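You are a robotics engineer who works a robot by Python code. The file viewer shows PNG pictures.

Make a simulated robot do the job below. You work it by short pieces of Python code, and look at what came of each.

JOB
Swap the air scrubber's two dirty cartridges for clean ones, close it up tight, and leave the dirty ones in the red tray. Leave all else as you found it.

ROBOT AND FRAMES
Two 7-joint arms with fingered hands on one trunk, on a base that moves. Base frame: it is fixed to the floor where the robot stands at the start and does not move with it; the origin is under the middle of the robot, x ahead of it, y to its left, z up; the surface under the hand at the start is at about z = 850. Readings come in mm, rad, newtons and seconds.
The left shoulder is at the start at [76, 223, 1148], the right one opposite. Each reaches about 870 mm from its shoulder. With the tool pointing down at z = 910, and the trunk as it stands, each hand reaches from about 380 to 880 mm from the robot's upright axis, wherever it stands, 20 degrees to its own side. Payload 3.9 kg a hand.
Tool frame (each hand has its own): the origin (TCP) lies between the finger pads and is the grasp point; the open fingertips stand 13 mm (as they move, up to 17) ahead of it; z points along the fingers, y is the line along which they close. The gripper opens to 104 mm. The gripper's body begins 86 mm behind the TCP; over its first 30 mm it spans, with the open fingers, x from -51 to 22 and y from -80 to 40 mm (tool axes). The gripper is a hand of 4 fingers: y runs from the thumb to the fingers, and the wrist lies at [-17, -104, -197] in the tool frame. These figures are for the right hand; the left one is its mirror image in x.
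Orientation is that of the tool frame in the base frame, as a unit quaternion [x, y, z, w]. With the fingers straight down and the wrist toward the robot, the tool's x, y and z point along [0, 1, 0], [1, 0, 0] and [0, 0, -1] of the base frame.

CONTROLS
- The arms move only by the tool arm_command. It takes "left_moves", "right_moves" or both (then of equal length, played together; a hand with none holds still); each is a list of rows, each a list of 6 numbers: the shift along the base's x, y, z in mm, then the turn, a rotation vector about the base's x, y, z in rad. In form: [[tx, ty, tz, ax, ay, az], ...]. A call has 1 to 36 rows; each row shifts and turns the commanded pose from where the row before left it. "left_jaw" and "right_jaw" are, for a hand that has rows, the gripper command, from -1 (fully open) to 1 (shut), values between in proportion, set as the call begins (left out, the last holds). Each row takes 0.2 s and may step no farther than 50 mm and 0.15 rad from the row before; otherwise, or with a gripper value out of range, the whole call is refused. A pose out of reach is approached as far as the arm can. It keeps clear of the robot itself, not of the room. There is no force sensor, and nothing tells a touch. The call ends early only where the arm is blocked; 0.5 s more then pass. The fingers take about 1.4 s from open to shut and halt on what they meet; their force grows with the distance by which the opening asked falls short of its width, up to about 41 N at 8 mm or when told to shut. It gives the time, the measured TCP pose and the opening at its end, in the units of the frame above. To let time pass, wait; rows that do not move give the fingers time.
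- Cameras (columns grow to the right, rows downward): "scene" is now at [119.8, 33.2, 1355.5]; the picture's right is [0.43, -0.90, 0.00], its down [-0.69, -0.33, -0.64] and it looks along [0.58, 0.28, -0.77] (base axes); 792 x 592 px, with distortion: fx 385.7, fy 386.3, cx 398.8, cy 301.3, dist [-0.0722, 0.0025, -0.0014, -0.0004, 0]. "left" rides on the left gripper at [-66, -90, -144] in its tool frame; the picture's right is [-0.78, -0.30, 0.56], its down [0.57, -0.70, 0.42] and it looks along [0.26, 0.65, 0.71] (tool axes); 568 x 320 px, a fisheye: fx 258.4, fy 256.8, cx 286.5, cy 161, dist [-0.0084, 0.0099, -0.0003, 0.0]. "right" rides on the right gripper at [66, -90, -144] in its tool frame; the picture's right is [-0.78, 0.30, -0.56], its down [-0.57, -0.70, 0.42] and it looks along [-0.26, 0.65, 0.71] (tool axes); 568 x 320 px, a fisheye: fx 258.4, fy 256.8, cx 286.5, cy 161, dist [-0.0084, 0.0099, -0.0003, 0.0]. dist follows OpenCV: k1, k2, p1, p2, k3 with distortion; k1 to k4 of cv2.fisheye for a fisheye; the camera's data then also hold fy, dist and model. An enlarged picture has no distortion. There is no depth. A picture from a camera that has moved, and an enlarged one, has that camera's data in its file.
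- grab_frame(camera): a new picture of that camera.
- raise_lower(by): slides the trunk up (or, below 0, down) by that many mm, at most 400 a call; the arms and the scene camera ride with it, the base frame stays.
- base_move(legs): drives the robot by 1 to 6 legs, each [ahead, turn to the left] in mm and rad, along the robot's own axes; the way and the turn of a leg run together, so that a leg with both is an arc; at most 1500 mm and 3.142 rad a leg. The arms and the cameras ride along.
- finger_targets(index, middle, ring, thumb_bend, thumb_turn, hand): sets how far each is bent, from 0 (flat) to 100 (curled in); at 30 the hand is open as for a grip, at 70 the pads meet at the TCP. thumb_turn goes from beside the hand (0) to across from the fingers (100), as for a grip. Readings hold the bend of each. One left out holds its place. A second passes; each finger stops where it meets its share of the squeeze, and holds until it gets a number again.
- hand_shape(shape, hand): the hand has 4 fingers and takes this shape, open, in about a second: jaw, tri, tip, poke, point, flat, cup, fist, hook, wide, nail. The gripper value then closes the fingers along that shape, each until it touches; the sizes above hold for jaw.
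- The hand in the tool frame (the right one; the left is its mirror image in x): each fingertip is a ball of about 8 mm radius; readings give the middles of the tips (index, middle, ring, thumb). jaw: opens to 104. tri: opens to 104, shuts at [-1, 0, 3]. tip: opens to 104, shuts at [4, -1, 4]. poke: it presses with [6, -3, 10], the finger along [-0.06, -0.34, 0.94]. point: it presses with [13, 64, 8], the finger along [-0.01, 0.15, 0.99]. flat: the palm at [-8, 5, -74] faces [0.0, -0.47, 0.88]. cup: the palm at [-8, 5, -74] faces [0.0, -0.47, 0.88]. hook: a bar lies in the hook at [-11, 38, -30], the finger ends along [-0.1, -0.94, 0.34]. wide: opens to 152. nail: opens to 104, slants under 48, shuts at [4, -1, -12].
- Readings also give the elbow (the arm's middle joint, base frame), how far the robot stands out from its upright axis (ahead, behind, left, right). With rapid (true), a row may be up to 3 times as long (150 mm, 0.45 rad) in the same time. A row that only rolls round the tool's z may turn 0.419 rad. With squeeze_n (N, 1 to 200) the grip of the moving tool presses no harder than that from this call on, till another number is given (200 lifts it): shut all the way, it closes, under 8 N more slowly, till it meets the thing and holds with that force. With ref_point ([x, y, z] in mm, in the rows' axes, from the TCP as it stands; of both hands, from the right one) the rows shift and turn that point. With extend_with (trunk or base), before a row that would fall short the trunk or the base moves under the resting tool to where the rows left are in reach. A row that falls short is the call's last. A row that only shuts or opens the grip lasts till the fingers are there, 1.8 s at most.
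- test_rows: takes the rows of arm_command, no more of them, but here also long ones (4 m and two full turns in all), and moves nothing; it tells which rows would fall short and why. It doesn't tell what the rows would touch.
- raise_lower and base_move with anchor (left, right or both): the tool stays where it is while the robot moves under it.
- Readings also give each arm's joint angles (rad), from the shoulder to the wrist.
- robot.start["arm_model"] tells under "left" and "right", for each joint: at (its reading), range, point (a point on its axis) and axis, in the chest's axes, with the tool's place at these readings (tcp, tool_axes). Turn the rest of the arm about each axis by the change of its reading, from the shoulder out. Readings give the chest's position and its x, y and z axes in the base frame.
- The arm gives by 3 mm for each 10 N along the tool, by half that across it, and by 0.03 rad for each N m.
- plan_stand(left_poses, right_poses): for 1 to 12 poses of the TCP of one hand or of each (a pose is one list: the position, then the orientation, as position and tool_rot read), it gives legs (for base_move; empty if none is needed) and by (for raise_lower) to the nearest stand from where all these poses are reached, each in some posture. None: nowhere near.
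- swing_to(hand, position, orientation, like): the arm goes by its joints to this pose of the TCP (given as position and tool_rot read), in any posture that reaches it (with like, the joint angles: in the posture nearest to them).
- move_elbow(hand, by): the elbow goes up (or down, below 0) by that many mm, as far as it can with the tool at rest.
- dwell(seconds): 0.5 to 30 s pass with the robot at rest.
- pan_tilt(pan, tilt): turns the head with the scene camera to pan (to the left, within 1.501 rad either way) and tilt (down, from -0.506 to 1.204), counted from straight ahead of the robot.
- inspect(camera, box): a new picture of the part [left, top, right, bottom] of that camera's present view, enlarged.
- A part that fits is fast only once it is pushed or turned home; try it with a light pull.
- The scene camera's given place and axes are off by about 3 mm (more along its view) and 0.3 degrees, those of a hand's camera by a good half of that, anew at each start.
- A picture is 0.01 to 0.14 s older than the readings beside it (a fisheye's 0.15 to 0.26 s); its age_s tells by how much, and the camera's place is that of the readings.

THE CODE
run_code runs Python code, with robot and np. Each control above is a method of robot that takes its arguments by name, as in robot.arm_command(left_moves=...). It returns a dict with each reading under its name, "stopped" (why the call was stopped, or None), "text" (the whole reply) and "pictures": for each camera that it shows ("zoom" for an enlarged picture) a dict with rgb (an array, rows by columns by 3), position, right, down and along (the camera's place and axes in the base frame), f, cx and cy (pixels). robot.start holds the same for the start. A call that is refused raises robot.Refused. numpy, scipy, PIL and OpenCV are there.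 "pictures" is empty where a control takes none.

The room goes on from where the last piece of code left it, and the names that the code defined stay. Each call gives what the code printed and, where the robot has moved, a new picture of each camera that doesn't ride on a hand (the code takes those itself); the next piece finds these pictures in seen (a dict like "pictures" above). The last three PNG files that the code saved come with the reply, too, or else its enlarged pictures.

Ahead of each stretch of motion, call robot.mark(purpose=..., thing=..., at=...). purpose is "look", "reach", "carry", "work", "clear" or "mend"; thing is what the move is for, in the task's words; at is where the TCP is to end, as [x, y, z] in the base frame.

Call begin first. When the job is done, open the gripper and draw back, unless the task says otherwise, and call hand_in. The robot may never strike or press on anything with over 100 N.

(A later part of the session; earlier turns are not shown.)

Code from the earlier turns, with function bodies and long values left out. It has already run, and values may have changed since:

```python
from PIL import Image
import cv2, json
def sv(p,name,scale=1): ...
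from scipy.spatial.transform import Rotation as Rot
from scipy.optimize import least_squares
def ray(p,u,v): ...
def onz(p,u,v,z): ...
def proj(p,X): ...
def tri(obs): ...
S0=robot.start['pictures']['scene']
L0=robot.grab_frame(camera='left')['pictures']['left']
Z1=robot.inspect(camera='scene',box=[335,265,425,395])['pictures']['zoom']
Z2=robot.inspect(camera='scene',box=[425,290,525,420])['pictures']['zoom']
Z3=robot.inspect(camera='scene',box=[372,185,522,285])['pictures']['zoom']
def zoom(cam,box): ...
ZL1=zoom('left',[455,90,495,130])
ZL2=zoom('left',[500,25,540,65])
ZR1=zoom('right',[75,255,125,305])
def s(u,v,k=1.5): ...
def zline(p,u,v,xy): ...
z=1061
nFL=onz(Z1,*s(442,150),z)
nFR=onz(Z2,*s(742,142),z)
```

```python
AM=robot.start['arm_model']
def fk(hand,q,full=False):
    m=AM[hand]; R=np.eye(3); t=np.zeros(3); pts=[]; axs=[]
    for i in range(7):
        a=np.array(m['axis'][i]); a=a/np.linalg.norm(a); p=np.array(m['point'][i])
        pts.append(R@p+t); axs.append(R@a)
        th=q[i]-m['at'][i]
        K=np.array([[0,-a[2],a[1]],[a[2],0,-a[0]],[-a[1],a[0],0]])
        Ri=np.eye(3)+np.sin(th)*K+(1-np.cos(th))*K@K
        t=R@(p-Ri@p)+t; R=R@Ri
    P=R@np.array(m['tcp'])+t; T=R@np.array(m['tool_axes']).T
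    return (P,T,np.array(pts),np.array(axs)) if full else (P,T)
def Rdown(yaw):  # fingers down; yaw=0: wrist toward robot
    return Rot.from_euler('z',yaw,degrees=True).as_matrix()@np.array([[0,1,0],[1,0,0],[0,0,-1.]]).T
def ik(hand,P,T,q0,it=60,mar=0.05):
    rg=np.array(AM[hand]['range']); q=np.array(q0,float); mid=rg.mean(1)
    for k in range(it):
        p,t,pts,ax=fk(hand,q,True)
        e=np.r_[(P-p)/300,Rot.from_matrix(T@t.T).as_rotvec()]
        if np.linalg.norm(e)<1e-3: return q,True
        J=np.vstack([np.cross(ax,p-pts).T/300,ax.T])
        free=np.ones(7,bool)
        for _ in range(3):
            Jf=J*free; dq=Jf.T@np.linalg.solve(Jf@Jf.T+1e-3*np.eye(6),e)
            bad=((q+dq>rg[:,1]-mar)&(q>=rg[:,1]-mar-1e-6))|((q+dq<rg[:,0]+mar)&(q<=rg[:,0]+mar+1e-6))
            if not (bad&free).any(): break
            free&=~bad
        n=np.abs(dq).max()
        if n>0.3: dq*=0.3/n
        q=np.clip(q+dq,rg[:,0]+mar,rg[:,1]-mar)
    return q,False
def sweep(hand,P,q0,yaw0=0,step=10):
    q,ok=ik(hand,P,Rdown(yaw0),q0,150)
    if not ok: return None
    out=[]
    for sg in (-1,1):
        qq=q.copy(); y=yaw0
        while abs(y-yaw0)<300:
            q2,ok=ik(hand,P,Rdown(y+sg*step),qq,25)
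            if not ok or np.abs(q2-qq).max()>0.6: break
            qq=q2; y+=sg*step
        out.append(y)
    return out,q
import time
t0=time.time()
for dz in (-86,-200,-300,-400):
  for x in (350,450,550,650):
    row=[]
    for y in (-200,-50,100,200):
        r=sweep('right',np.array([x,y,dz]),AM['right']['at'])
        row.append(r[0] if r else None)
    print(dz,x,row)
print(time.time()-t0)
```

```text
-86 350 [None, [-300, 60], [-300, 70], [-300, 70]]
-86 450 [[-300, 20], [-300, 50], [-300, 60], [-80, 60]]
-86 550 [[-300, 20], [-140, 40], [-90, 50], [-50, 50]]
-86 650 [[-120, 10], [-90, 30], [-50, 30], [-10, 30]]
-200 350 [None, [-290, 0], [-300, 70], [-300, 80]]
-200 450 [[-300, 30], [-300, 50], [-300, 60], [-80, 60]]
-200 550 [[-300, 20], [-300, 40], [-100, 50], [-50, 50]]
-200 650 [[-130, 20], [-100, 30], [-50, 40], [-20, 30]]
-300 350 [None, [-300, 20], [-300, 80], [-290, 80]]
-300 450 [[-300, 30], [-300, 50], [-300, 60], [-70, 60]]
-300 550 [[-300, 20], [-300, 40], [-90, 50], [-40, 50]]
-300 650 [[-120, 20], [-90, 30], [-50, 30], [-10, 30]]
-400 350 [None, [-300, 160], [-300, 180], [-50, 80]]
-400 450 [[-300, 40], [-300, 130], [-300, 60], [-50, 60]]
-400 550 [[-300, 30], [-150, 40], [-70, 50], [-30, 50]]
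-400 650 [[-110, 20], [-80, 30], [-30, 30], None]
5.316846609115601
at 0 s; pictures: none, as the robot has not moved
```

```python
robot.mark(purpose='look',thing='free bench space for the scrubber parts',at=[617.8,-22.1,1228.8])
r=robot.pan_tilt(pan=-0.2,tilt=0.85)
print(r['text'])
```

```text
time_s: 1.4
left_position: [437.8, 418.5, 1178.4]
left_tool_rot: [0.707, 0.707, 0.0, 0.0]
left_gripper_width: 103.7
left_shape: jaw
left_bend: [30.0, 30.0, 30.0, 30.0, 98.0]
left_fingertips: [[-11.9, 58.6, 3.9], [10.5, 59.9, 3.9], [36.0, 59.5, 0.4], [0.0, -59.7, 0.9]]
left_joint angles: [0.284, 1.248, 0.616, 2.157, 1.395, -1.936, 0.466]
left_elbow: [143.8, 498.9, 1086.9]
right_position: [617.8, -22.1, 1228.8]
right_tool_rot: [0.707, 0.708, -0.001, 0.0]
right_gripper_width: 103.4
right_shape: jaw
right_bend: [30.0, 30.0, 30.0, 30.0, 98.0]
right_fingertips: [[12.4, 59.1, 3.8], [-10.5, 60.5, 4.6], [-34.4, 58.9, -0.2], [0.1, -60.0, 0.7]]
right_joint angles: [1.84, 0.799, -1.028, 1.208, -1.824, 1.614, -2.365]
right_elbow: [343.4, -298.0, 1289.0]
trunk travel left (down, up): [-600.0, 340.0]
robot x, y, heading: [-1.0, 0.4, -0.002]
stands out: [695.0, 235.0, 573.0, 376.0]
chest position: [0.8, -0.0, 1145.8]
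chest axes: [[1.0, 0.0, -0.0002], [0.0, 1.0, -0.0001], [0.0002, 0.0001, 1.0]]
head pan, tilt: [-0.199, 0.85]
at 1 s; pictures: scene
```

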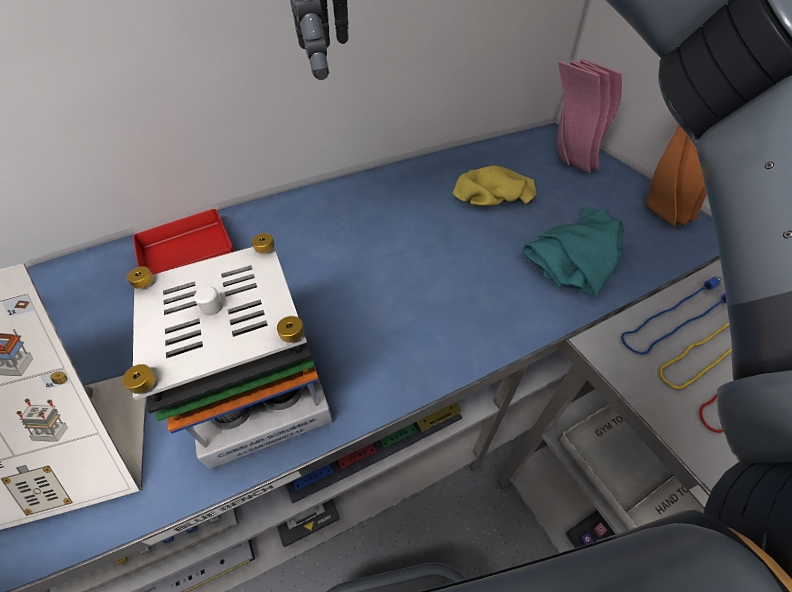

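```python
S1=seen['scene']; print({k:v for k,v in S1.items() if k!='rgb'})
def ortho(p,z,x0,x1,y0,y1,res=1.0,grid=100):
    xs=np.arange(x1,x0,-res); ys=np.arange(y1,y0,-res)
    X,Y=np.meshgrid(xs,ys,indexing='ij')
    P=np.stack([X.ravel(),Y.ravel(),np.full(X.size,z)],1)
    uv=proj(p,P).reshape(X.shape+(2,)).astype(np.float32)
    dep=((P-np.array(p['position']))@np.array(p['along'])).reshape(X.shape); uv[dep<20]=-1
    im=cv2.remap(np.asarray(p['rgb']).astype(np.uint8),uv[...,0],uv[...,1],cv2.INTER_CUBIC)
    if grid:
        for gx in np.arange(np.ceil(x0/grid)*grid,x1,grid):
            r=int(round((x1-gx)/res)); cv2.line(im,(0,r),(im.shape[1],r),(255,255,0),1); cv2.putText(im,str(int(gx)),(2,r-2),0,0.4,(255,255,0),1)
        for gy in np.arange(np.ceil(y0/grid)*grid,y1,grid):
            c=int(round((y1-gy)/res)); cv2.line(im,(c,0),(c,im.shape[0]),(255,255,0),1); cv2.putText(im,str(int(gy)),(c+2,12),0,0.4,(255,255,0),1)
    return im
Image.fromarray(ortho(S1,850,100,1150,-800,700,1.4)).save('a.png')
Image.fromarray(ortho(L0,850,100,1150,-400,900,1.4)).save('b.png')
Z4=zoom('scene',[110,225,320,410]); sv(Z4,'c.png',1.5)
```

```text
{'position': array([ 126.9,  -15.4, 1357.3]), 'right': array([-0.2 , -0.98,  0.  ]), 'down': array([-0.74,  0.15, -0.66]), 'along': array([ 0.65, -0.13, -0.75]), 'f': 385.7, 'cx': 398.8, 'cy': 301.3, 'fy': 386.3, 'dist': array([-0.07,  0.  , -0.  , -0.  ,  0.  ]), 'model': 'radial', 'age_s': 0.045}
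at 1 s; pictures: a.png, b.png, c.png
```

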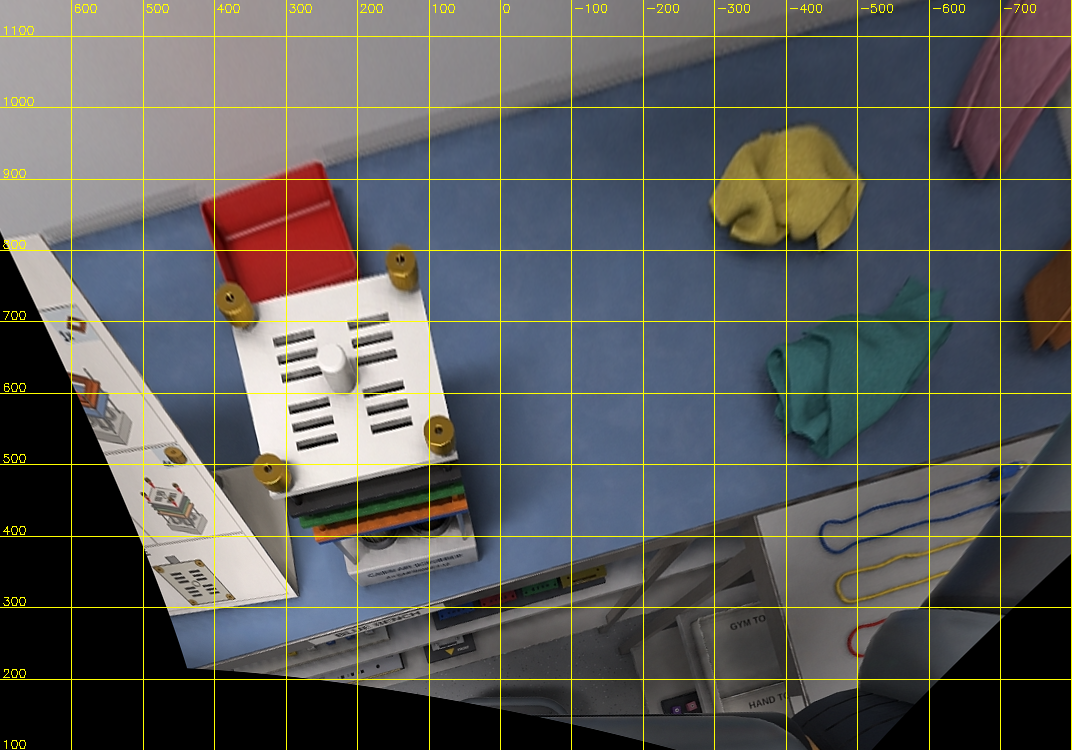

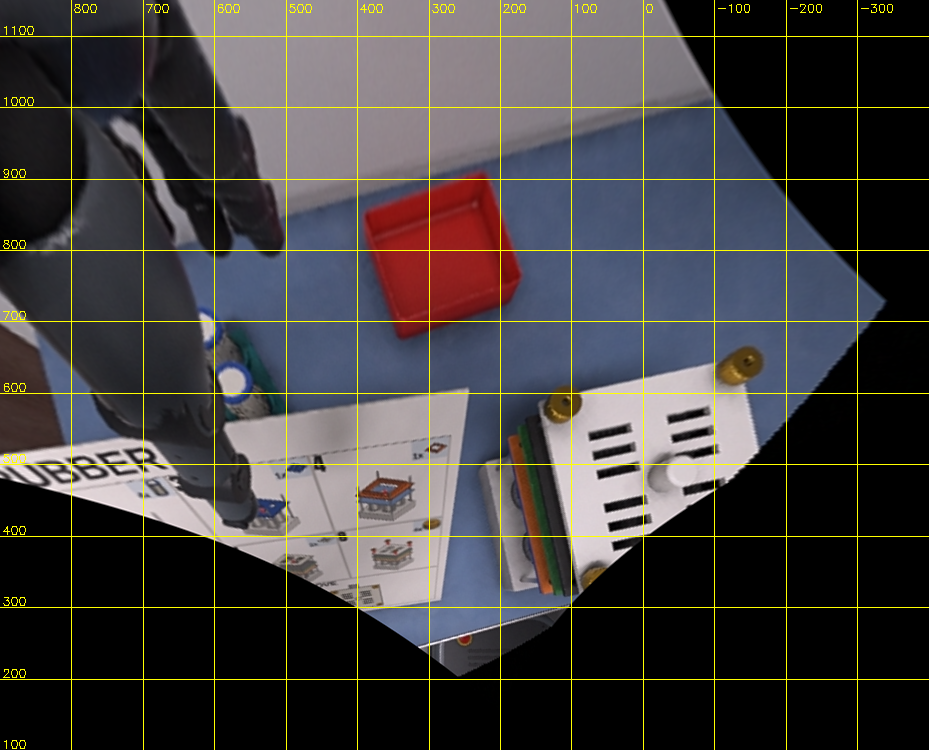

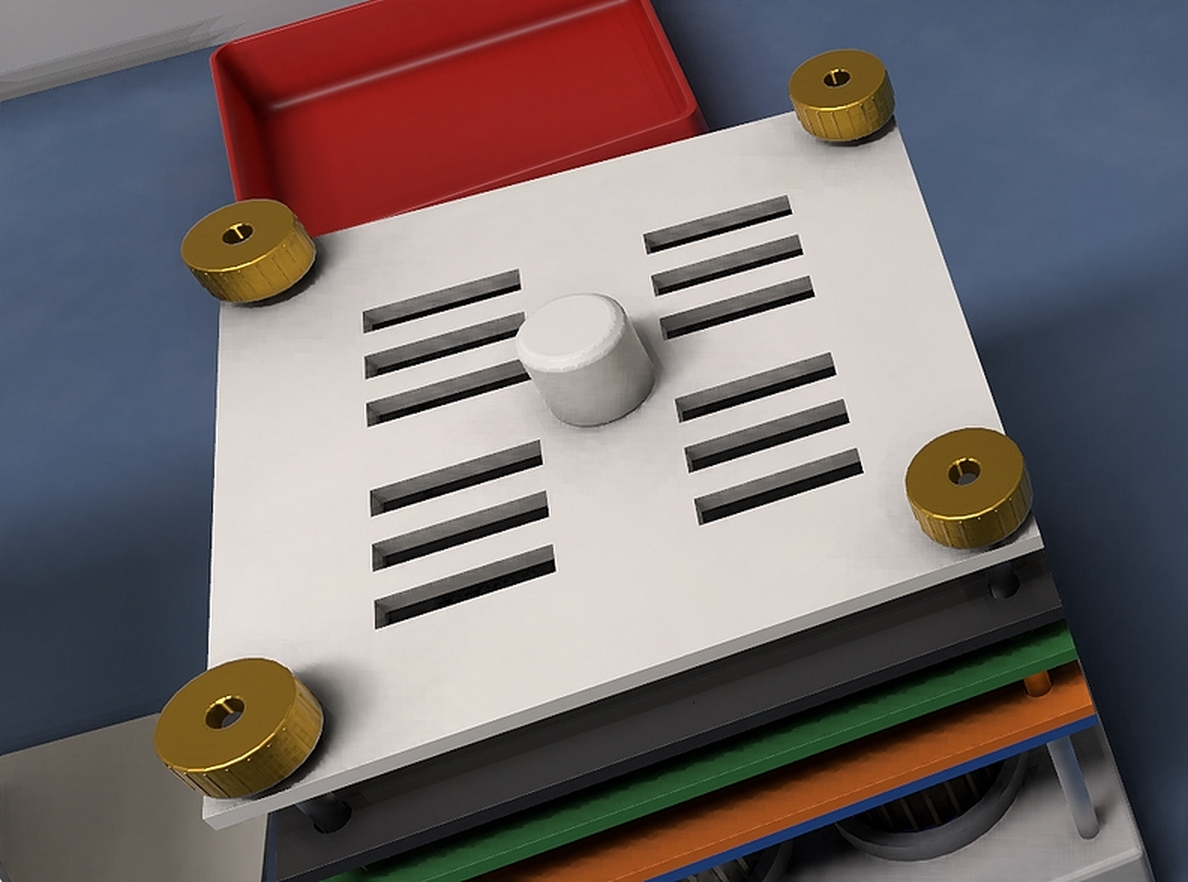

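```python
NUT={'FL':np.array([342.1,186.3]),'FR':np.array([373.7,46.4]),'BR':np.array([512.9,77.8]),'BL':np.array([481.4,217.3])}
qflip=np.array(AM['right']['at']); qflip[4]+=np.pi; qflip[5]*=-1; qflip[6]+=np.pi
print(qflip, fk('right',qflip)[0], fk('right',qflip)[1])
qL=np.array(AM['left']['at']); print('mirror',fk('right',qL)[0],fk('right',qL)[1], fk('right',qL*np.array([1,1,1,1,1,1,1]))[0])
for up in (100,200,300):
    for k,n in NUT.items():
        P=np.array([n[0],n[1],1058-1146-up])
        for nm,q0 in (('cur',AM['right']['at']),('flip',qflip)):
            r=sweep('right',P,q0,yaw0=30)
            print(up,k,nm,r[0] if r else None, r[1] if r else '')
print('card top-left',onz(S0,68,127,1112),onz(S0,90,307,853))
```

```text
[ 1.84  0.8  -1.03  1.21  1.32 -1.61  0.78] [ 686.73 -110.06  134.9 ] [[-0.  1.  0.]
 [ 1.  0.  0.]
 [ 0.  0. -1.]]
mirror [ 437.88 -418.88   31.18] [[-0.  1. -0.]
 [ 1.  0.  0.]
 [ 0. -0. -1.]] [ 437.88 -418.88   31.18]
100 FL cur [-270, 80] [ 1.66  0.37 -1.27  1.91 -2.11  1.41 -1.73]
100 FL flip [-90, 270] [ 1.56  0.38 -1.43  2.22  0.84 -1.5   1.69]
100 FR cur [-270, 70] [ 1.43  0.89 -1.17  2.27 -2.08  1.33 -1.94]
100 FR flip [30, 280] [ 0.55  0.31 -0.94  2.46  0.26 -1.93  0.83]
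100 BR cur [-270, 50] [ 1.42  0.76 -1.18  1.77 -2.03  1.17 -2.29]
100 BR flip [-110, 230] [ 1.33  0.76 -1.28  2.09  0.87 -1.24  1.18]
100 BL cur [-60, 60] [ 1.61  0.33 -1.26  1.46 -2.07  1.21 -2.13]
100 BL flip [-70, 150] [ 1.53  0.34 -1.38  1.79  0.89 -1.28  1.35]
200 FL cur [-270, 80] [ 1.5   0.29 -1.43  1.88 -2.33  1.33 -1.67]
200 FL flip [-50, 270] [ 1.37  0.31 -1.63  2.12  0.56 -1.42  1.72]
200 FR cur [-270, 70] [ 1.27  0.82 -1.35  2.23 -2.38  1.25 -1.86]
200 FR flip [-40, 280] [ 0.72  0.69 -1.3   2.41  0.27 -1.5   1.18]
200 BR cur [-270, 50] [ 1.3   0.69 -1.31  1.73 -2.22  1.04 -2.22]
200 BR flip [-80, 240] [ 1.18  0.69 -1.43  2.    0.63 -1.12  1.23]
200 BL cur [-50, 60] [ 1.47  0.25 -1.37  1.41 -2.23  1.1  -2.06]
200 BL flip [-60, 150] [ 1.38  0.27 -1.52  1.7   0.69 -1.17  1.4 ]
300 FL cur [-70, 80] [ 1.32  0.2  -1.58  1.75 -2.55  1.24 -1.63]
300 FL flip [-50, 210] [ 1.17  0.24 -1.78  1.92  0.33 -1.31  1.72]
300 FR cur [-270, 190] [ 1.12  0.72 -1.5   2.1  -2.65  1.14 -1.82]
300 FR flip [-50, 330] [ 0.9   0.74 -1.68  2.22  0.12 -1.21  1.48]
300 BR cur [-110, 50] [ 1.18  0.59 -1.41  1.6  -2.4   0.9  -2.16]
300 BR flip [-90, 170] [ 1.03  0.59 -1.53  1.81  0.42 -0.98  1.27]
300 BL cur [-40, 60] [ 1.32  0.15 -1.47  1.27 -2.39  0.96 -2.02]
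300 BL flip [-40, 130] [ 1.22  0.17 -1.64  1.51  0.51 -1.04  1.44]
card top-left [ 398.04  715.49 1112.  ] [253.93 700.22 853.  ]
at 1 s; pictures: none, as the robot has not moved
```

```python
robot.mark(purpose='reach',thing='front right nut of the air scrubber',at=[374,46,1130])
r=robot.raise_lower(by=200); print(r['stopped'],r['chest position'],r['right_position'],r['left_position'])
r=robot.pan_tilt(pan=0.15,tilt=1.0)
S2=r['pictures']['scene']; print({k:v for k,v in S2.items() if k!='rgb'})
L2=robot.grab_frame(camera='left')['pictures']['left']; sv(L2,'a.png',2)
R2=robot.grab_frame(camera='right')['pictures']['right']; sv(R2,'b.png',2)
```

```text
None [1.6, 0.4, 1347.8] [617.6, -22.2, 1428.9] [439.1, 419.1, 1377.4]
Traceback (most recent call last):
  File "code12", line 4, in <module>
    S2=r['pictures']['scene']; print({k:v for k,v in S2.items() if k!='rgb'})
       ~~~~~~~~~~~~~^^^^^^^^^
KeyError: 'scene'
at 6 s; pictures: scene
```

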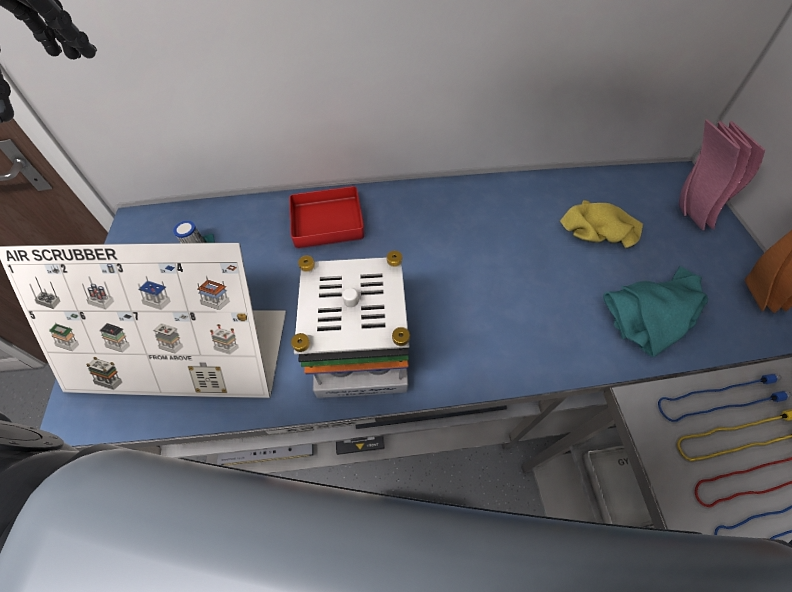

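```python
S2=seen['scene']; print({k:v for k,v in S2.items() if k!='rgb'})
L2=robot.grab_frame(camera='left')['pictures']['left']; sv(L2,'a.png',2)
R2=robot.grab_frame(camera='right')['pictures']['right']; sv(R2,'b.png',2)
Z5=zoom('scene',[282,245,422,360]); sv(Z5,'c.png',1.5); print(Z5['f'])
```

```text
{'position': array([ 119.2,   10.4, 1546.3]), 'right': array([ 0.15, -0.99,  0.  ]), 'down': array([-0.83, -0.13, -0.54]), 'along': array([ 0.53,  0.08, -0.84]), 'f': 385.7, 'cx': 398.8, 'cy': 301.3, 'fy': 386.3, 'dist': array([-0.07,  0.  , -0.  , -0.  ,  0.  ]), 'model': 'radial', 'age_s': 0.044}
1957.1
at 6 s; pictures: a.png, b.png, c.png
```

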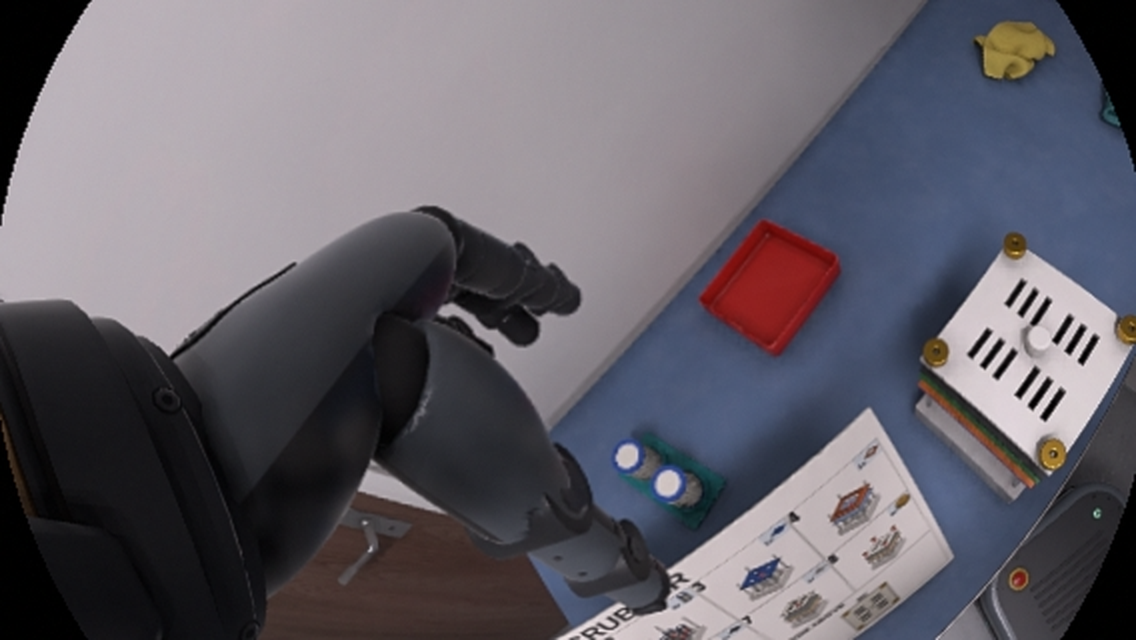

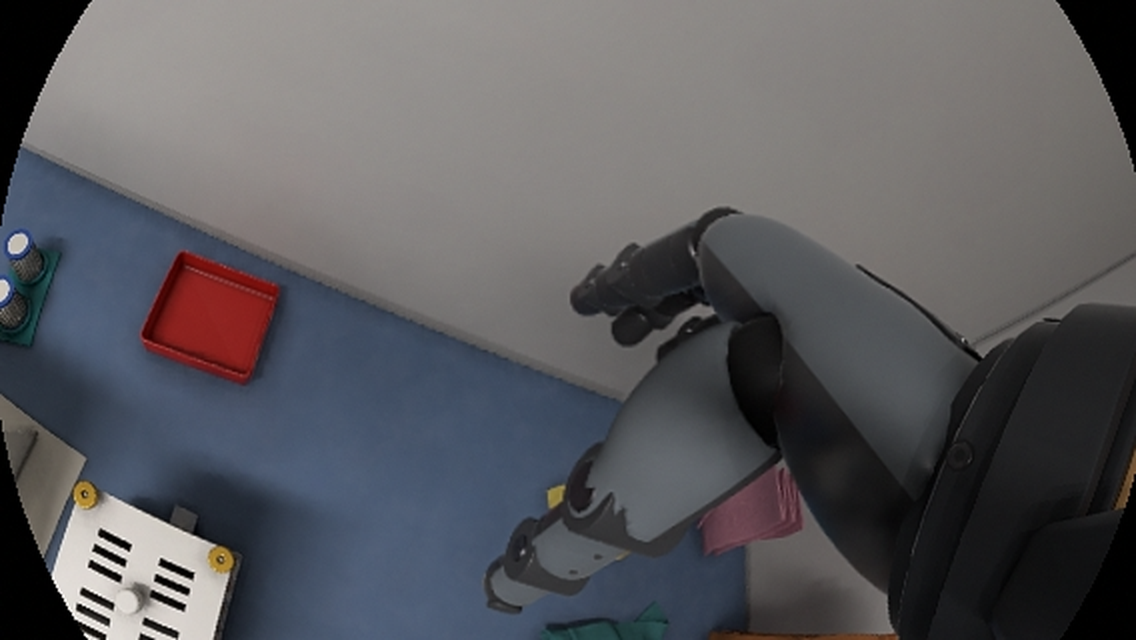

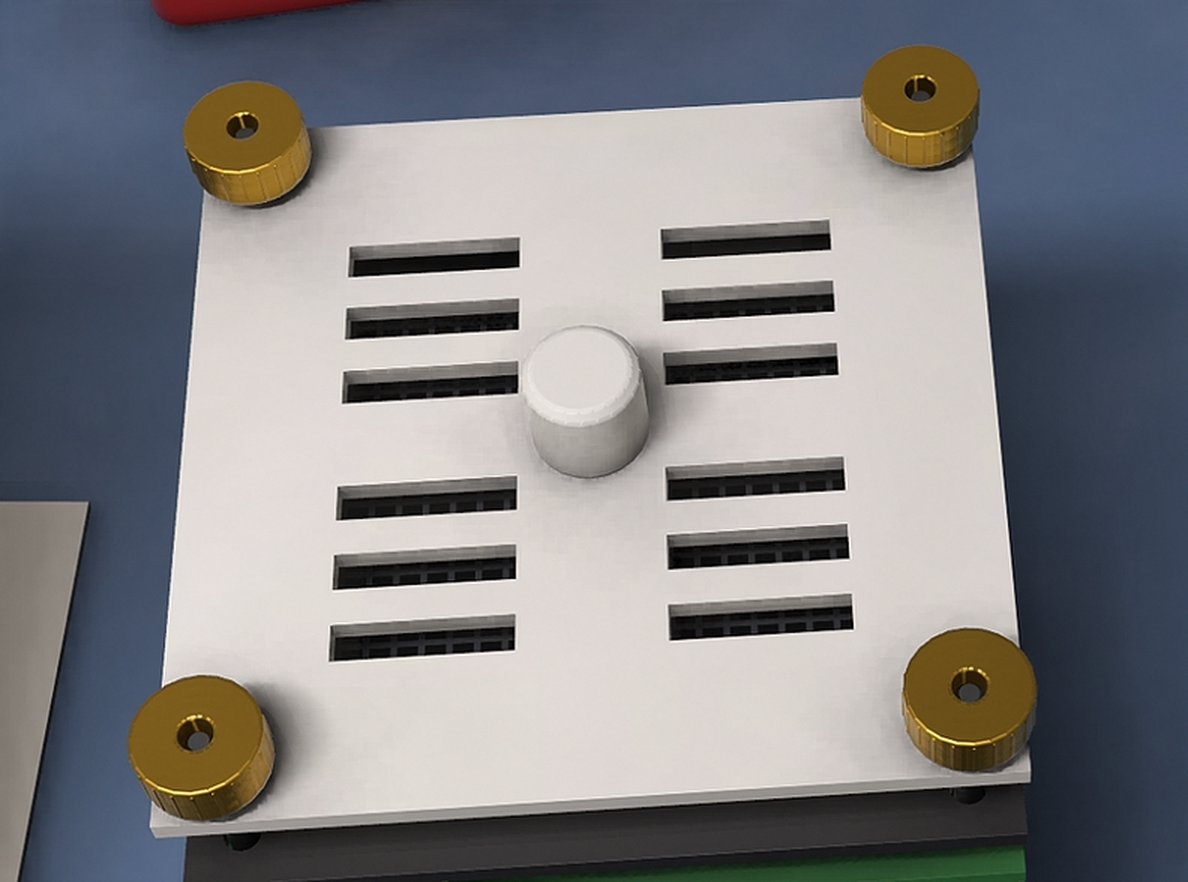

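```python
ZL3=zoom('left',[455,110,535,190]); ZL4=zoom('left',[495,150,568,240]); ZR2=zoom('right',[30,235,125,315]); ZL5=zoom('left',[295,205,375,275]); ZR3=zoom('right',[0,105,50,180]); Z6=zoom('scene',[160,205,230,257])
def mont(ps,name,cols=2,k=1):
    ims=[np.asarray(p['rgb'] if isinstance(p,dict) else p).astype(np.uint8) for p in ps]
    h=max(i.shape[0] for i in ims); w=max(i.shape[1] for i in ims); rows=(len(ims)+cols-1)//cols
    M=np.zeros((h*rows,w*cols,3),np.uint8)
    for j,i in enumerate(ims): M[(j//cols)*h:(j//cols)*h+i.shape[0],(j%cols)*w:(j%cols)*w+i.shape[1]]=i
    im=Image.fromarray(M)
    if k!=1: im=im.resize((int(im.width*k),int(im.height*k)),Image.LANCZOS)
    im.save(name)
mont([ortho(p,1060.5,320,540,20,240,0.4,50) for p in (Z5,Z4,ZL3,ZL4,ZR2,Z3)],'a.png',3)
mont([ZL5,ZR3],'b.png'); sv(Z6,'c.png')
```

```text
at 6 s; pictures: a.png, b.png, c.png
```

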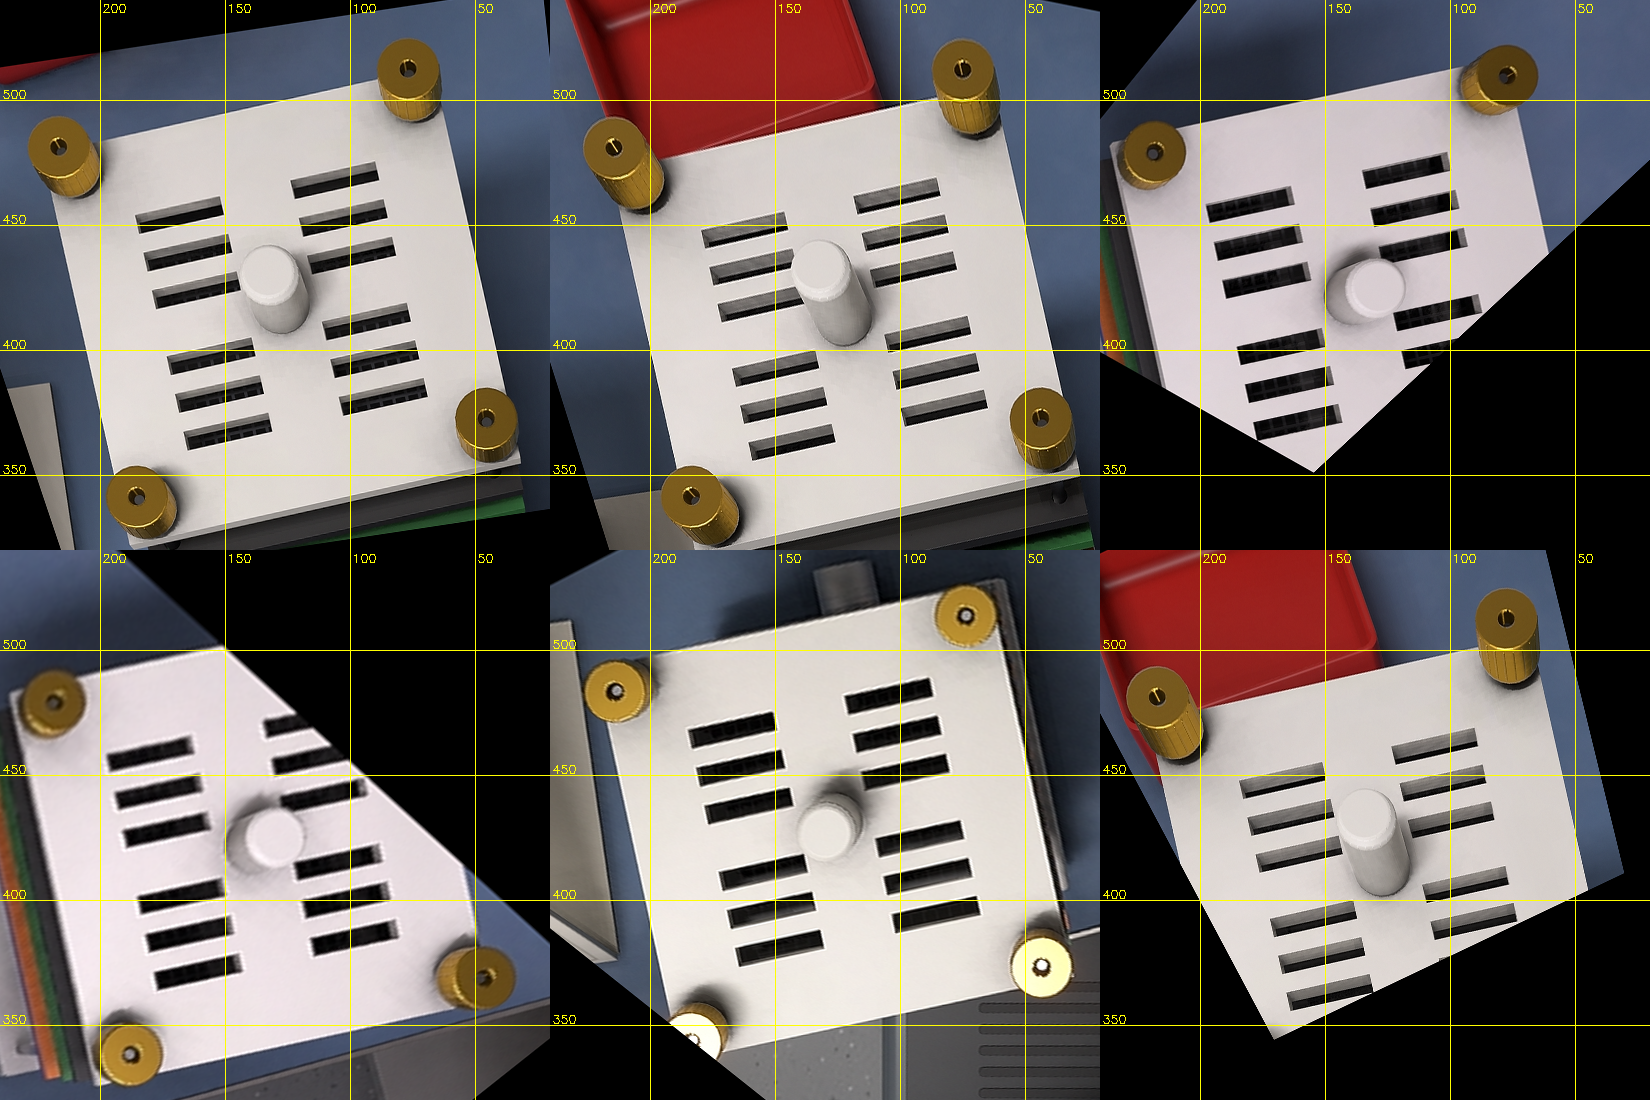

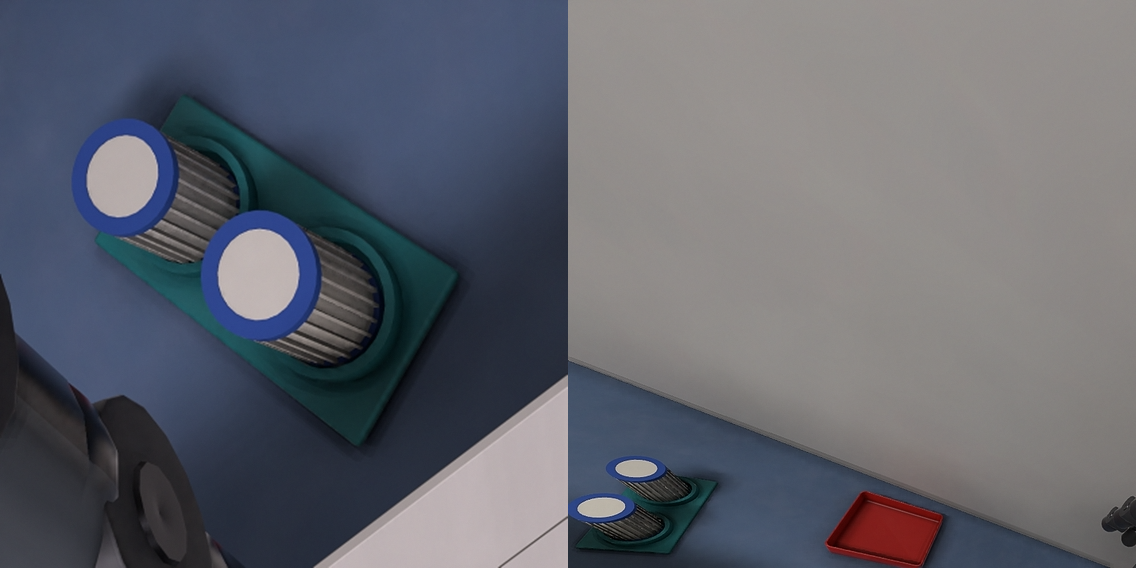

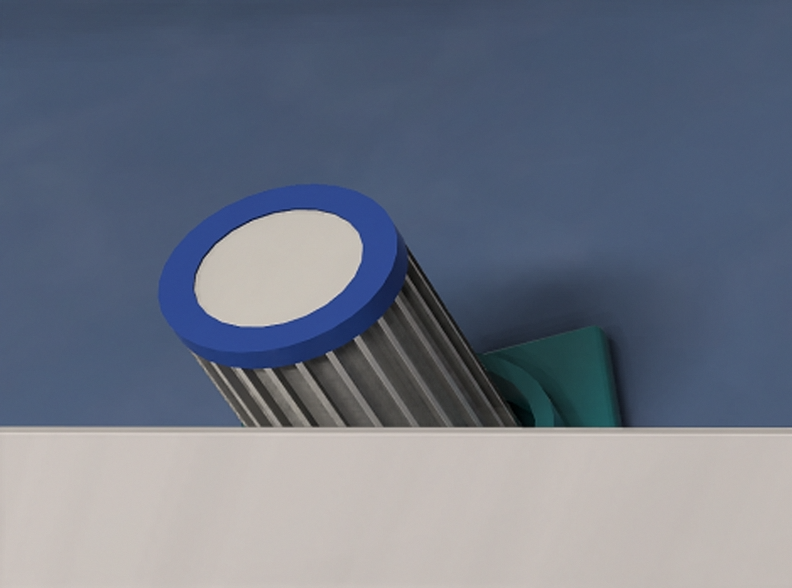

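```python
def meta(p): return {k:v for k,v in p.items() if k!='rgb'}
OBS=[]  # cam, meta, u, v, id, sigma_mrad
def addo(cam,p,u,v,pid,sg=0.7): OBS.append((cam,meta(p),float(u),float(v),pid,sg))
def addortho(cam,p,d,z=1060.5,x1=540,y1=240,res=0.4):
    for k,(c,r) in d.items():
        uv=proj(p,[x1-r*res,y1-c*res,z])[0]; addo(cam,p,uv[0],uv[1],k)
addortho('scene',Z5,dict(BL=(58,147),BR=(408,68),FR=(486,418),FL=(136,496)))
addortho('scene',Z4,dict(BL=(64,147),BR=(413,68),FR=(491,418),FL=(141,496)))
addortho('left',ZL3,dict(BL=(54,153),BR=(407,75)))
addortho('left',ZL4,dict(BL=(55,152),FR=(484,426),FL=(131,504)))
addortho('right',ZR2,dict(BL=(65,141),BR=(416,65),FR=(491,416)))
for p,u,v,k in [(Z1,442,150,'FL'),(Z2,742,142,'FR'),(Z3,144,213,'BL'),(Z3,1043,337,'BR')]: addo('scene',p,*s(u,v),k)
addo('left',ZL1,219,293,'BL'); addo('left',ZL2,236,290,'BR'); addo('right',ZR1,325,239,'BR')
addo('left',ZL5,122,176,'C2'); addo('left',ZL5,258,274,'C1'); addo('scene',Z6,279,268,'C2'); addo('right',ZR3,636-568,468,'C2',1.5); addo('right',ZR3,601-568,507,'C1',1.5)
CE={c:np.zeros(6) for c in ('scene','left','right')}
def cor(cam,p,e=None):
    e=CE[cam] if e is None else e
    A=np.array([p['right'],p['down'],p['along']],float).T
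    A2=A@Rot.from_rotvec(e[3:]/1000).as_matrix(); q=dict(p)
    q['position']=np.array(p['position'],float)+A@e[:3]; q['right'],q['down'],q['along']=A2.T
    return q
PTS={}
def BA(known={},verbose=True):
    ids=sorted({o[4] for o in OBS}); cams=list(CE)
    X0=[PTS[i] if i in PTS else (known[i][0] if i in known else tri([(o[1],o[2],o[3]) for o in OBS if o[4]==i])[0]) for i in ids]
    loc=[]
    for c,p,u,v,i,sg in OBS:
        A=np.array([p['right'],p['down'],p['along']],float).T; o,d=ray(p,u,v); loc.append((A,np.linalg.solve(A,d),o))
    def res(x,parts=False):
        r=[]; Rs={c:Rot.from_rotvec(x[6*j+3:6*j+6]/1000).as_matrix() for j,c in enumerate(cams)}
        for (c,p,u,v,i,sg),(A,dl,o) in zip(OBS,loc):
            j=cams.index(c); X=x[18+3*ids.index(i):][:3]; oo=o+A@x[6*j:6*j+3]; d=A@Rs[c]@dl; w=X-oo
            e=w-d*(w@d)/(d@d); r.append(e if parts else e/np.hypot(0.4,sg*1e-3*np.linalg.norm(w)))
        if parts: return r
        for j,c in enumerate(cams):
            k=1 if c=='scene' else 0.55
            r.append(x[6*j:6*j+6]/(k*np.array([2,2,3,3.5,3.5,3.5])))
        for i,(X,sg) in known.items():
            if i in ids: r.append((x[18+3*ids.index(i):][:3]-X)/np.array(sg))
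        return np.concatenate(r)
    sol=least_squares(res,np.r_[np.concatenate([CE[c] for c in cams]),np.ravel(X0)])
    x=sol.x; C=np.sqrt(np.diag(np.linalg.inv(sol.jac.T@sol.jac)))
    for j,c in enumerate(cams): CE[c]=x[6*j:6*j+6]; print(c,CE[c],'+-',C[6*j:6*j+6])
    for j,i in enumerate(ids):
        PTS[i]=x[18+3*j:][:3]
        if verbose: print(i,PTS[i],'+-',C[18+3*j:][:3])
    print('res',[round(float(np.linalg.norm(e)),1) for e in res(x,True)])
BA()
def quat(T): return Rot.from_matrix(T).as_quat().tolist()
for yaw in (-30,0,30,60):
    q,ok=ik('right',np.array([374,46,1130-1347.]),Rdown(yaw),[1.18,0.69,-1.43,2.,0.63,-1.12,1.23],200)
    print(yaw,ok,q,fk('right',q,True)[2][3])
print(r['text'])
```

```text
scene [-1.13  2.3  -3.82  1.14  3.04  3.48] +- [0.96 1.18 1.01 1.71 1.46 1.45]
left [ 0.88 -0.98 -0.04  2.04 -0.18 -1.05] +- [0.9  0.86 1.1  1.45 1.38 1.35]
right [-0.78 -0.82 -1.45 -1.88 -2.47 -1.28] +- [0.88 0.88 1.15 1.62 1.51 1.37]
BL [ 480.74  216.18 1060.38] +- [0.96 0.8  1.3 ]
BR [ 511.04   75.32 1061.09] +- [0.96 0.77 1.27]
C1 [572.88 540.39 923.95] +- [1.73 1.96 3.8 ]
C2 [637.1  576.81 922.71] +- [1.82 2.   2.95]
FL [ 339.89  185.56 1060.58] +- [0.87 0.79 1.47]
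FR [ 370.81   44.77 1060.7 ] +- [0.91 0.71 1.4 ]
res [0.4, 0.2, 0.3, 0.1, 0.2, 0.1, 0.2, 0.1, 0.6, 0.2, 0.2, 0.2, 0.4, 0.4, 0.7, 0.4, 0.2, 0.2, 0.2, 0.2, 0.3, 0.3, 0.9, 0.2, 0.0, 0.2, 0.4, 0.1]
-30 True [ 1.56  0.52 -1.49  2.34  1.15 -1.95  2.62] [ 379.02 -249.45   29.12]
0 True [ 1.16  0.6  -1.36  2.45  0.62 -1.92  1.9 ] [ 351.74 -307.39  -74.86]
30 True [ 0.58  0.45 -1.03  2.46  0.29 -1.79  0.93] [ 253.74 -309.17 -213.71]
60 True [ 0.54  0.53 -0.84  2.46  0.67 -1.57  0.41] [ 245.44 -335.14 -208.06]
time_s: 5.7
left_position: [438.6, 419.1, 1376.7]
left_tool_rot: [0.707, 0.707, -0.001, 0.0]
left_gripper_width: 103.7
left_shape: jaw
left_bend: [30.0, 30.0, 30.0, 30.0, 98.0]
left_fingertips: [[-11.9, 58.6, 3.9], [10.5, 59.9, 3.9], [36.0, 59.5, 0.4], [0.0, -59.7, 0.9]]
left_joint angles: [0.283, 1.248, 0.616, 2.159, 1.395, -1.934, 0.466]
left_elbow: [141.6, 499.4, 1283.4]
right_position: [618.6, -20.9, 1428.6]
right_tool_rot: [0.707, 0.708, -0.001, 0.0]
right_gripper_width: 103.4
right_shape: jaw
right_bend: [30.0, 30.0, 30.0, 30.0, 98.0]
right_fingertips: [[12.4, 59.1, 3.8], [-10.5, 60.5, 4.6], [-34.9, 59.5, -0.3], [0.1, -60.0, 0.7]]
right_joint angles: [1.838, 0.799, -1.028, 1.208, -1.826, 1.614, -2.365]
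right_elbow: [344.3, -301.1, 1487.2]
trunk travel left (down, up): [-800.0, 140.0]
robot x, y, heading: [-1.0, 0.4, -0.002]
stands out: [696.0, 235.0, 573.0, 376.0]
chest position: [1.4, 0.2, 1347.9]
chest axes: [[1.0, 0.0, -0.0002], [0.0, 1.0, -0.0001], [0.0002, 0.0001, 1.0]]
head pan, tilt: [0.15, 0.998]
at 6 s; pictures: none, as the robot has not moved
```

```python
def ikbest(hand,P,T,q0,w=0.0):
    rg=np.array(AM[hand]['range']); mid=rg.mean(1); half=(rg[:,1]-rg[:,0])/2
    def f(q):
        p,t=fk(hand,q); m=np.minimum(q-rg[:,0],rg[:,1]-q)
        return np.r_[(p-P)*1.0,Rot.from_matrix(T@t.T).as_rotvec()*300,0.1/(m+0.1),w*(q-q0)]
    so=least_squares(f,np.clip(q0,rg[:,0]+.02,rg[:,1]-.02),bounds=(rg[:,0],rg[:,1]))
    q=so.x; return q,float(np.linalg.norm(so.fun[:6])),float(np.minimum(q-rg[:,0],rg[:,1]-q).min())
for k in ('FR','BR','BL','FL'):
    q=np.array([1.18,0.69,-1.43,2.,0.63,-1.12,1.23])
    for yaw in range(-30,241,30):
        q,e,m=ikbest('right',np.r_[PTS[k][:2],1062-1347.],Rdown(yaw),q)
        print(k,yaw,q,round(e,1),round(m,2),fk('right',q,True)[2][3]+[0,0,1347])
```

```text
FR -30 [ 1.71  0.45 -1.77  2.29  1.13 -1.69  2.76] 0.0 0.22 [ 378.29 -218.84 1407.25]
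FR 0 [ 1.21  0.63 -1.62  2.39  0.51 -1.74  2.04] 0.0 0.12 [ 354.25 -310.18 1283.27]
FR 30 [-0.04  0.02 -0.95  2.29 -0.26 -1.64  0.31] 0.0 0.22 [  74.63 -205.19 1057.07]
FR 60 [ 0.08  0.14 -0.79  2.34  0.26 -1.64 -0.08] 0.0 0.17 [ 115.08 -241.42 1060.38]
FR 90 [ 0.49  0.59 -0.83  2.31  1.01 -1.38 -0.22] 0.0 0.21 [ 231.78 -351.8  1138.34]
FR 120 [ 1.1   0.84 -1.21  2.15  1.71 -1.05 -0.71] 0.0 0.36 [ 326.78 -371.01 1289.57]
FR 150 [ 1.29  0.7  -1.3   1.93  2.02 -1.27 -1.26] 0.0 0.58 [ 358.28 -321.6  1320.36]
FR 180 [ 1.49  0.54 -1.45  1.76  2.18 -1.46 -1.73] 0.0 0.55 [ 377.53 -261.39 1358.98]
FR 210 [ 1.71  0.38 -1.62  1.68  2.25 -1.57 -2.17] 0.0 0.44 [ 378.32 -200.19 1403.58]
FR 240 [ 1.84  0.28 -1.71  1.73  2.16 -1.62 -2.55] 0.0 0.39 [ 368.52 -160.12 1431.99]
BR -30 [ 1.75  0.4  -1.81  1.84  1.15 -1.47  2.42] 0.0 0.54 [ 377.21 -202.13 1412.55]
BR 0 [ 1.43  0.59 -1.63  1.98  0.72 -1.38  1.88] 0.0 0.54 [ 372.87 -281.2  1340.9 ]
BR 30 [ 1.08  0.67 -1.33  2.01  0.6  -1.19  1.15] 0.0 0.51 [ 338.37 -330.26 1259.6 ]
BR 60 [ 1.05  0.72 -1.23  1.96  0.95 -0.95  0.45] 0.0 0.55 [ 331.74 -345.85 1261.71]
BR 90 [ 1.15  0.69 -1.19  1.79  1.52 -0.94 -0.36] 0.0 0.73 [ 346.64 -330.99 1284.88]
BR 120 [ 1.24  0.55 -1.17  1.5   1.89 -1.21 -1.04] 0.0 0.8 [ 364.84 -285.43 1296.27]
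BR 150 [ 1.42  0.36 -1.29  1.17  2.11 -1.5  -1.6 ] 0.0 0.51 [ 378.28 -219.03 1326.02]
BR 180 [ 1.61  0.14 -1.54  0.85  2.29 -1.72 -2.16] 0.0 0.29 [ 370.52 -140.44 1356.44]
BR 210 [ 1.73 -0.04 -1.77  0.73  2.32 -1.83 -2.65] 0.0 0.17 [ 350.88  -87.89 1368.2 ]
BR 240 [ 1.67  0.02 -1.63  0.98  1.92 -1.9  -2.94] 0.0 0.06 [ 358.34 -104.58 1360.48]
BL -30 [ 1.83 -0.07 -1.74  1.37  1.33 -1.51  2.37] 0.0 0.33 [ 340.95  -70.74 1390.5 ]
BL 0 [ 1.66  0.13 -1.69  1.61  0.94 -1.36  2.  ] 0.0 0.53 [ 369.42 -135.76 1365.83]
BL 30 [ 1.41  0.28 -1.54  1.71  0.71 -1.16  1.43] 0.0 0.68 [ 374.92 -197.19 1309.77]
BL 60 [ 1.32  0.35 -1.43  1.7   0.9  -0.9   0.74] 0.0 0.75 [ 371.65 -225.64 1291.69]
BL 90 [ 1.35  0.33 -1.35  1.55  1.45 -0.84 -0.13] 0.0 0.73 [ 373.81 -216.2  1300.56]
BL 120 [ 1.39  0.17 -1.24  1.21  1.86 -1.12 -0.94] 0.0 0.57 [ 369.86 -167.38 1303.46]
BL 150 [ 1.53 -0.17 -1.17  0.58  2.01 -1.54 -1.63] 0.0 0.23 [ 335.83  -68.02 1322.37]
BL 180 [ 1.55 -0.37 -0.88  0.36  1.6  -1.84 -2.11] 27.6 0.03 [ 302.99  -24.11 1322.14]
BL 210 [ 1.62 -0.4  -1.15  0.4   1.69 -1.95 -2.53] 43.2 0.0 [ 292.91  -12.5  1326.65]
BL 240 [ 1.68 -0.4  -1.41  0.52  1.73 -1.96 -2.96] 40.7 0.0 [ 290.44   -9.   1332.11]
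FL -30 [ 1.98 -0.03 -1.7   1.84  1.45 -1.56  2.78] 0.0 0.23 [ 332.17  -68.21 1435.41]
FL 0 [ 1.84  0.13 -1.75  2.04  1.03 -1.47  2.42] 0.0 0.47 [ 360.73 -120.43 1415.74]
FL 30 [ 1.45  0.32 -1.66  2.14  0.6  -1.39  1.78] 0.0 0.38 [ 377.2  -205.11 1320.35]
FL 60 [ 1.09  0.41 -1.45  2.15  0.56 -1.2   0.98] 0.0 0.37 [ 347.58 -259.98 1233.17]
FL 90 [ 1.16  0.47 -1.39  2.09  1.   -0.94  0.32] 0.0 0.43 [ 356.98 -271.1  1259.87]
FL 120 [ 1.31  0.42 -1.36  1.91  1.6  -0.93 -0.47] 0.0 0.61 [ 371.71 -245.7  1297.  ]
FL 150 [ 1.39  0.27 -1.32  1.64  1.96 -1.21 -1.11] 0.0 0.67 [ 374.64 -195.18 1309.1 ]
FL 180 [ 1.55  0.09 -1.39  1.37  2.16 -1.47 -1.64] 0.0 0.49 [ 366.69 -131.66 1338.5 ]
FL 210 [ 1.73 -0.09 -1.52  1.18  2.27 -1.66 -2.13] 0.0 0.31 [ 342.14  -71.45 1370.45]
FL 240 [ 1.87 -0.2  -1.61  1.16  2.22 -1.75 -2.57] 0.0 0.2 [ 317.71  -36.32 1390.31]
at 6 s; pictures: none, as the robot has not moved
```

```python
def show(r,h='right'):
    T=Rot.from_quat(r[h+'_tool_rot']).as_matrix(); yaw=np.degrees(np.arctan2(T[1,1],T[0,1]))
    print('t',r['time_s'],'stop',r['stopped'],'pos',r[h+'_position'],'yaw %.2f'%yaw,'zax',np.round(T[:2,2]*1000,1),'w',r[h+'_gripper_width'],'tips',r[h+'_fingertips'],'q',r[h+'_joint angles'],'elb',r[h+'_elbow'],'chest',r['chest position'])
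robot.mark(purpose='reach',thing='back right nut of the air scrubber',at=[511,75,1062])
r=robot.hand_shape(shape='tri',hand='right'); show(r)
try:
    r=robot.swing_to(hand='right',position=[511,75,1125],orientation=quat(Rdown(-20)),like=[1.6,0.5,-1.7,1.9,1.0,-1.45,2.2]); show(r)
except robot.Refused as e: print('refused',e)
R3=robot.grab_frame(camera='right')['pictures']['right']; sv(R3,'a.png',2)
```

```text
t 6.6 stop None pos [618.6, -20.9, 1428.7] yaw 0.08 zax [-1.4 -1.4] w 103.7 tips [[12.4, 59.1, 3.8], [-10.5, 60.5, 4.6], [-29.3, -8.0, -49.5], [0.1, -60.0, 0.7]] q [1.838, 0.799, -1.028, 1.208, -1.826, 1.614, -2.365] elb [344.3, -301.1, 1487.2] chest [1.3, 0.3, 1347.9]
t 12.6 stop None pos [511.4, 75.1, 1125.9] yaw -20.11 zax [-2.8  0.5] w 103.6 tips [[12.4, 59.1, 3.8], [-10.5, 60.5, 4.6], [-29.6, -6.1, -52.8], [0.1, -60.0, 0.7]] q [1.642, 0.534, -1.59, 1.953, 1.037, -1.59, 2.164] elb [377.1, -246.2, 1400.2] chest [-0.7, -0.2, 1348.0]
at 13 s; pictures: scene, a.png
```

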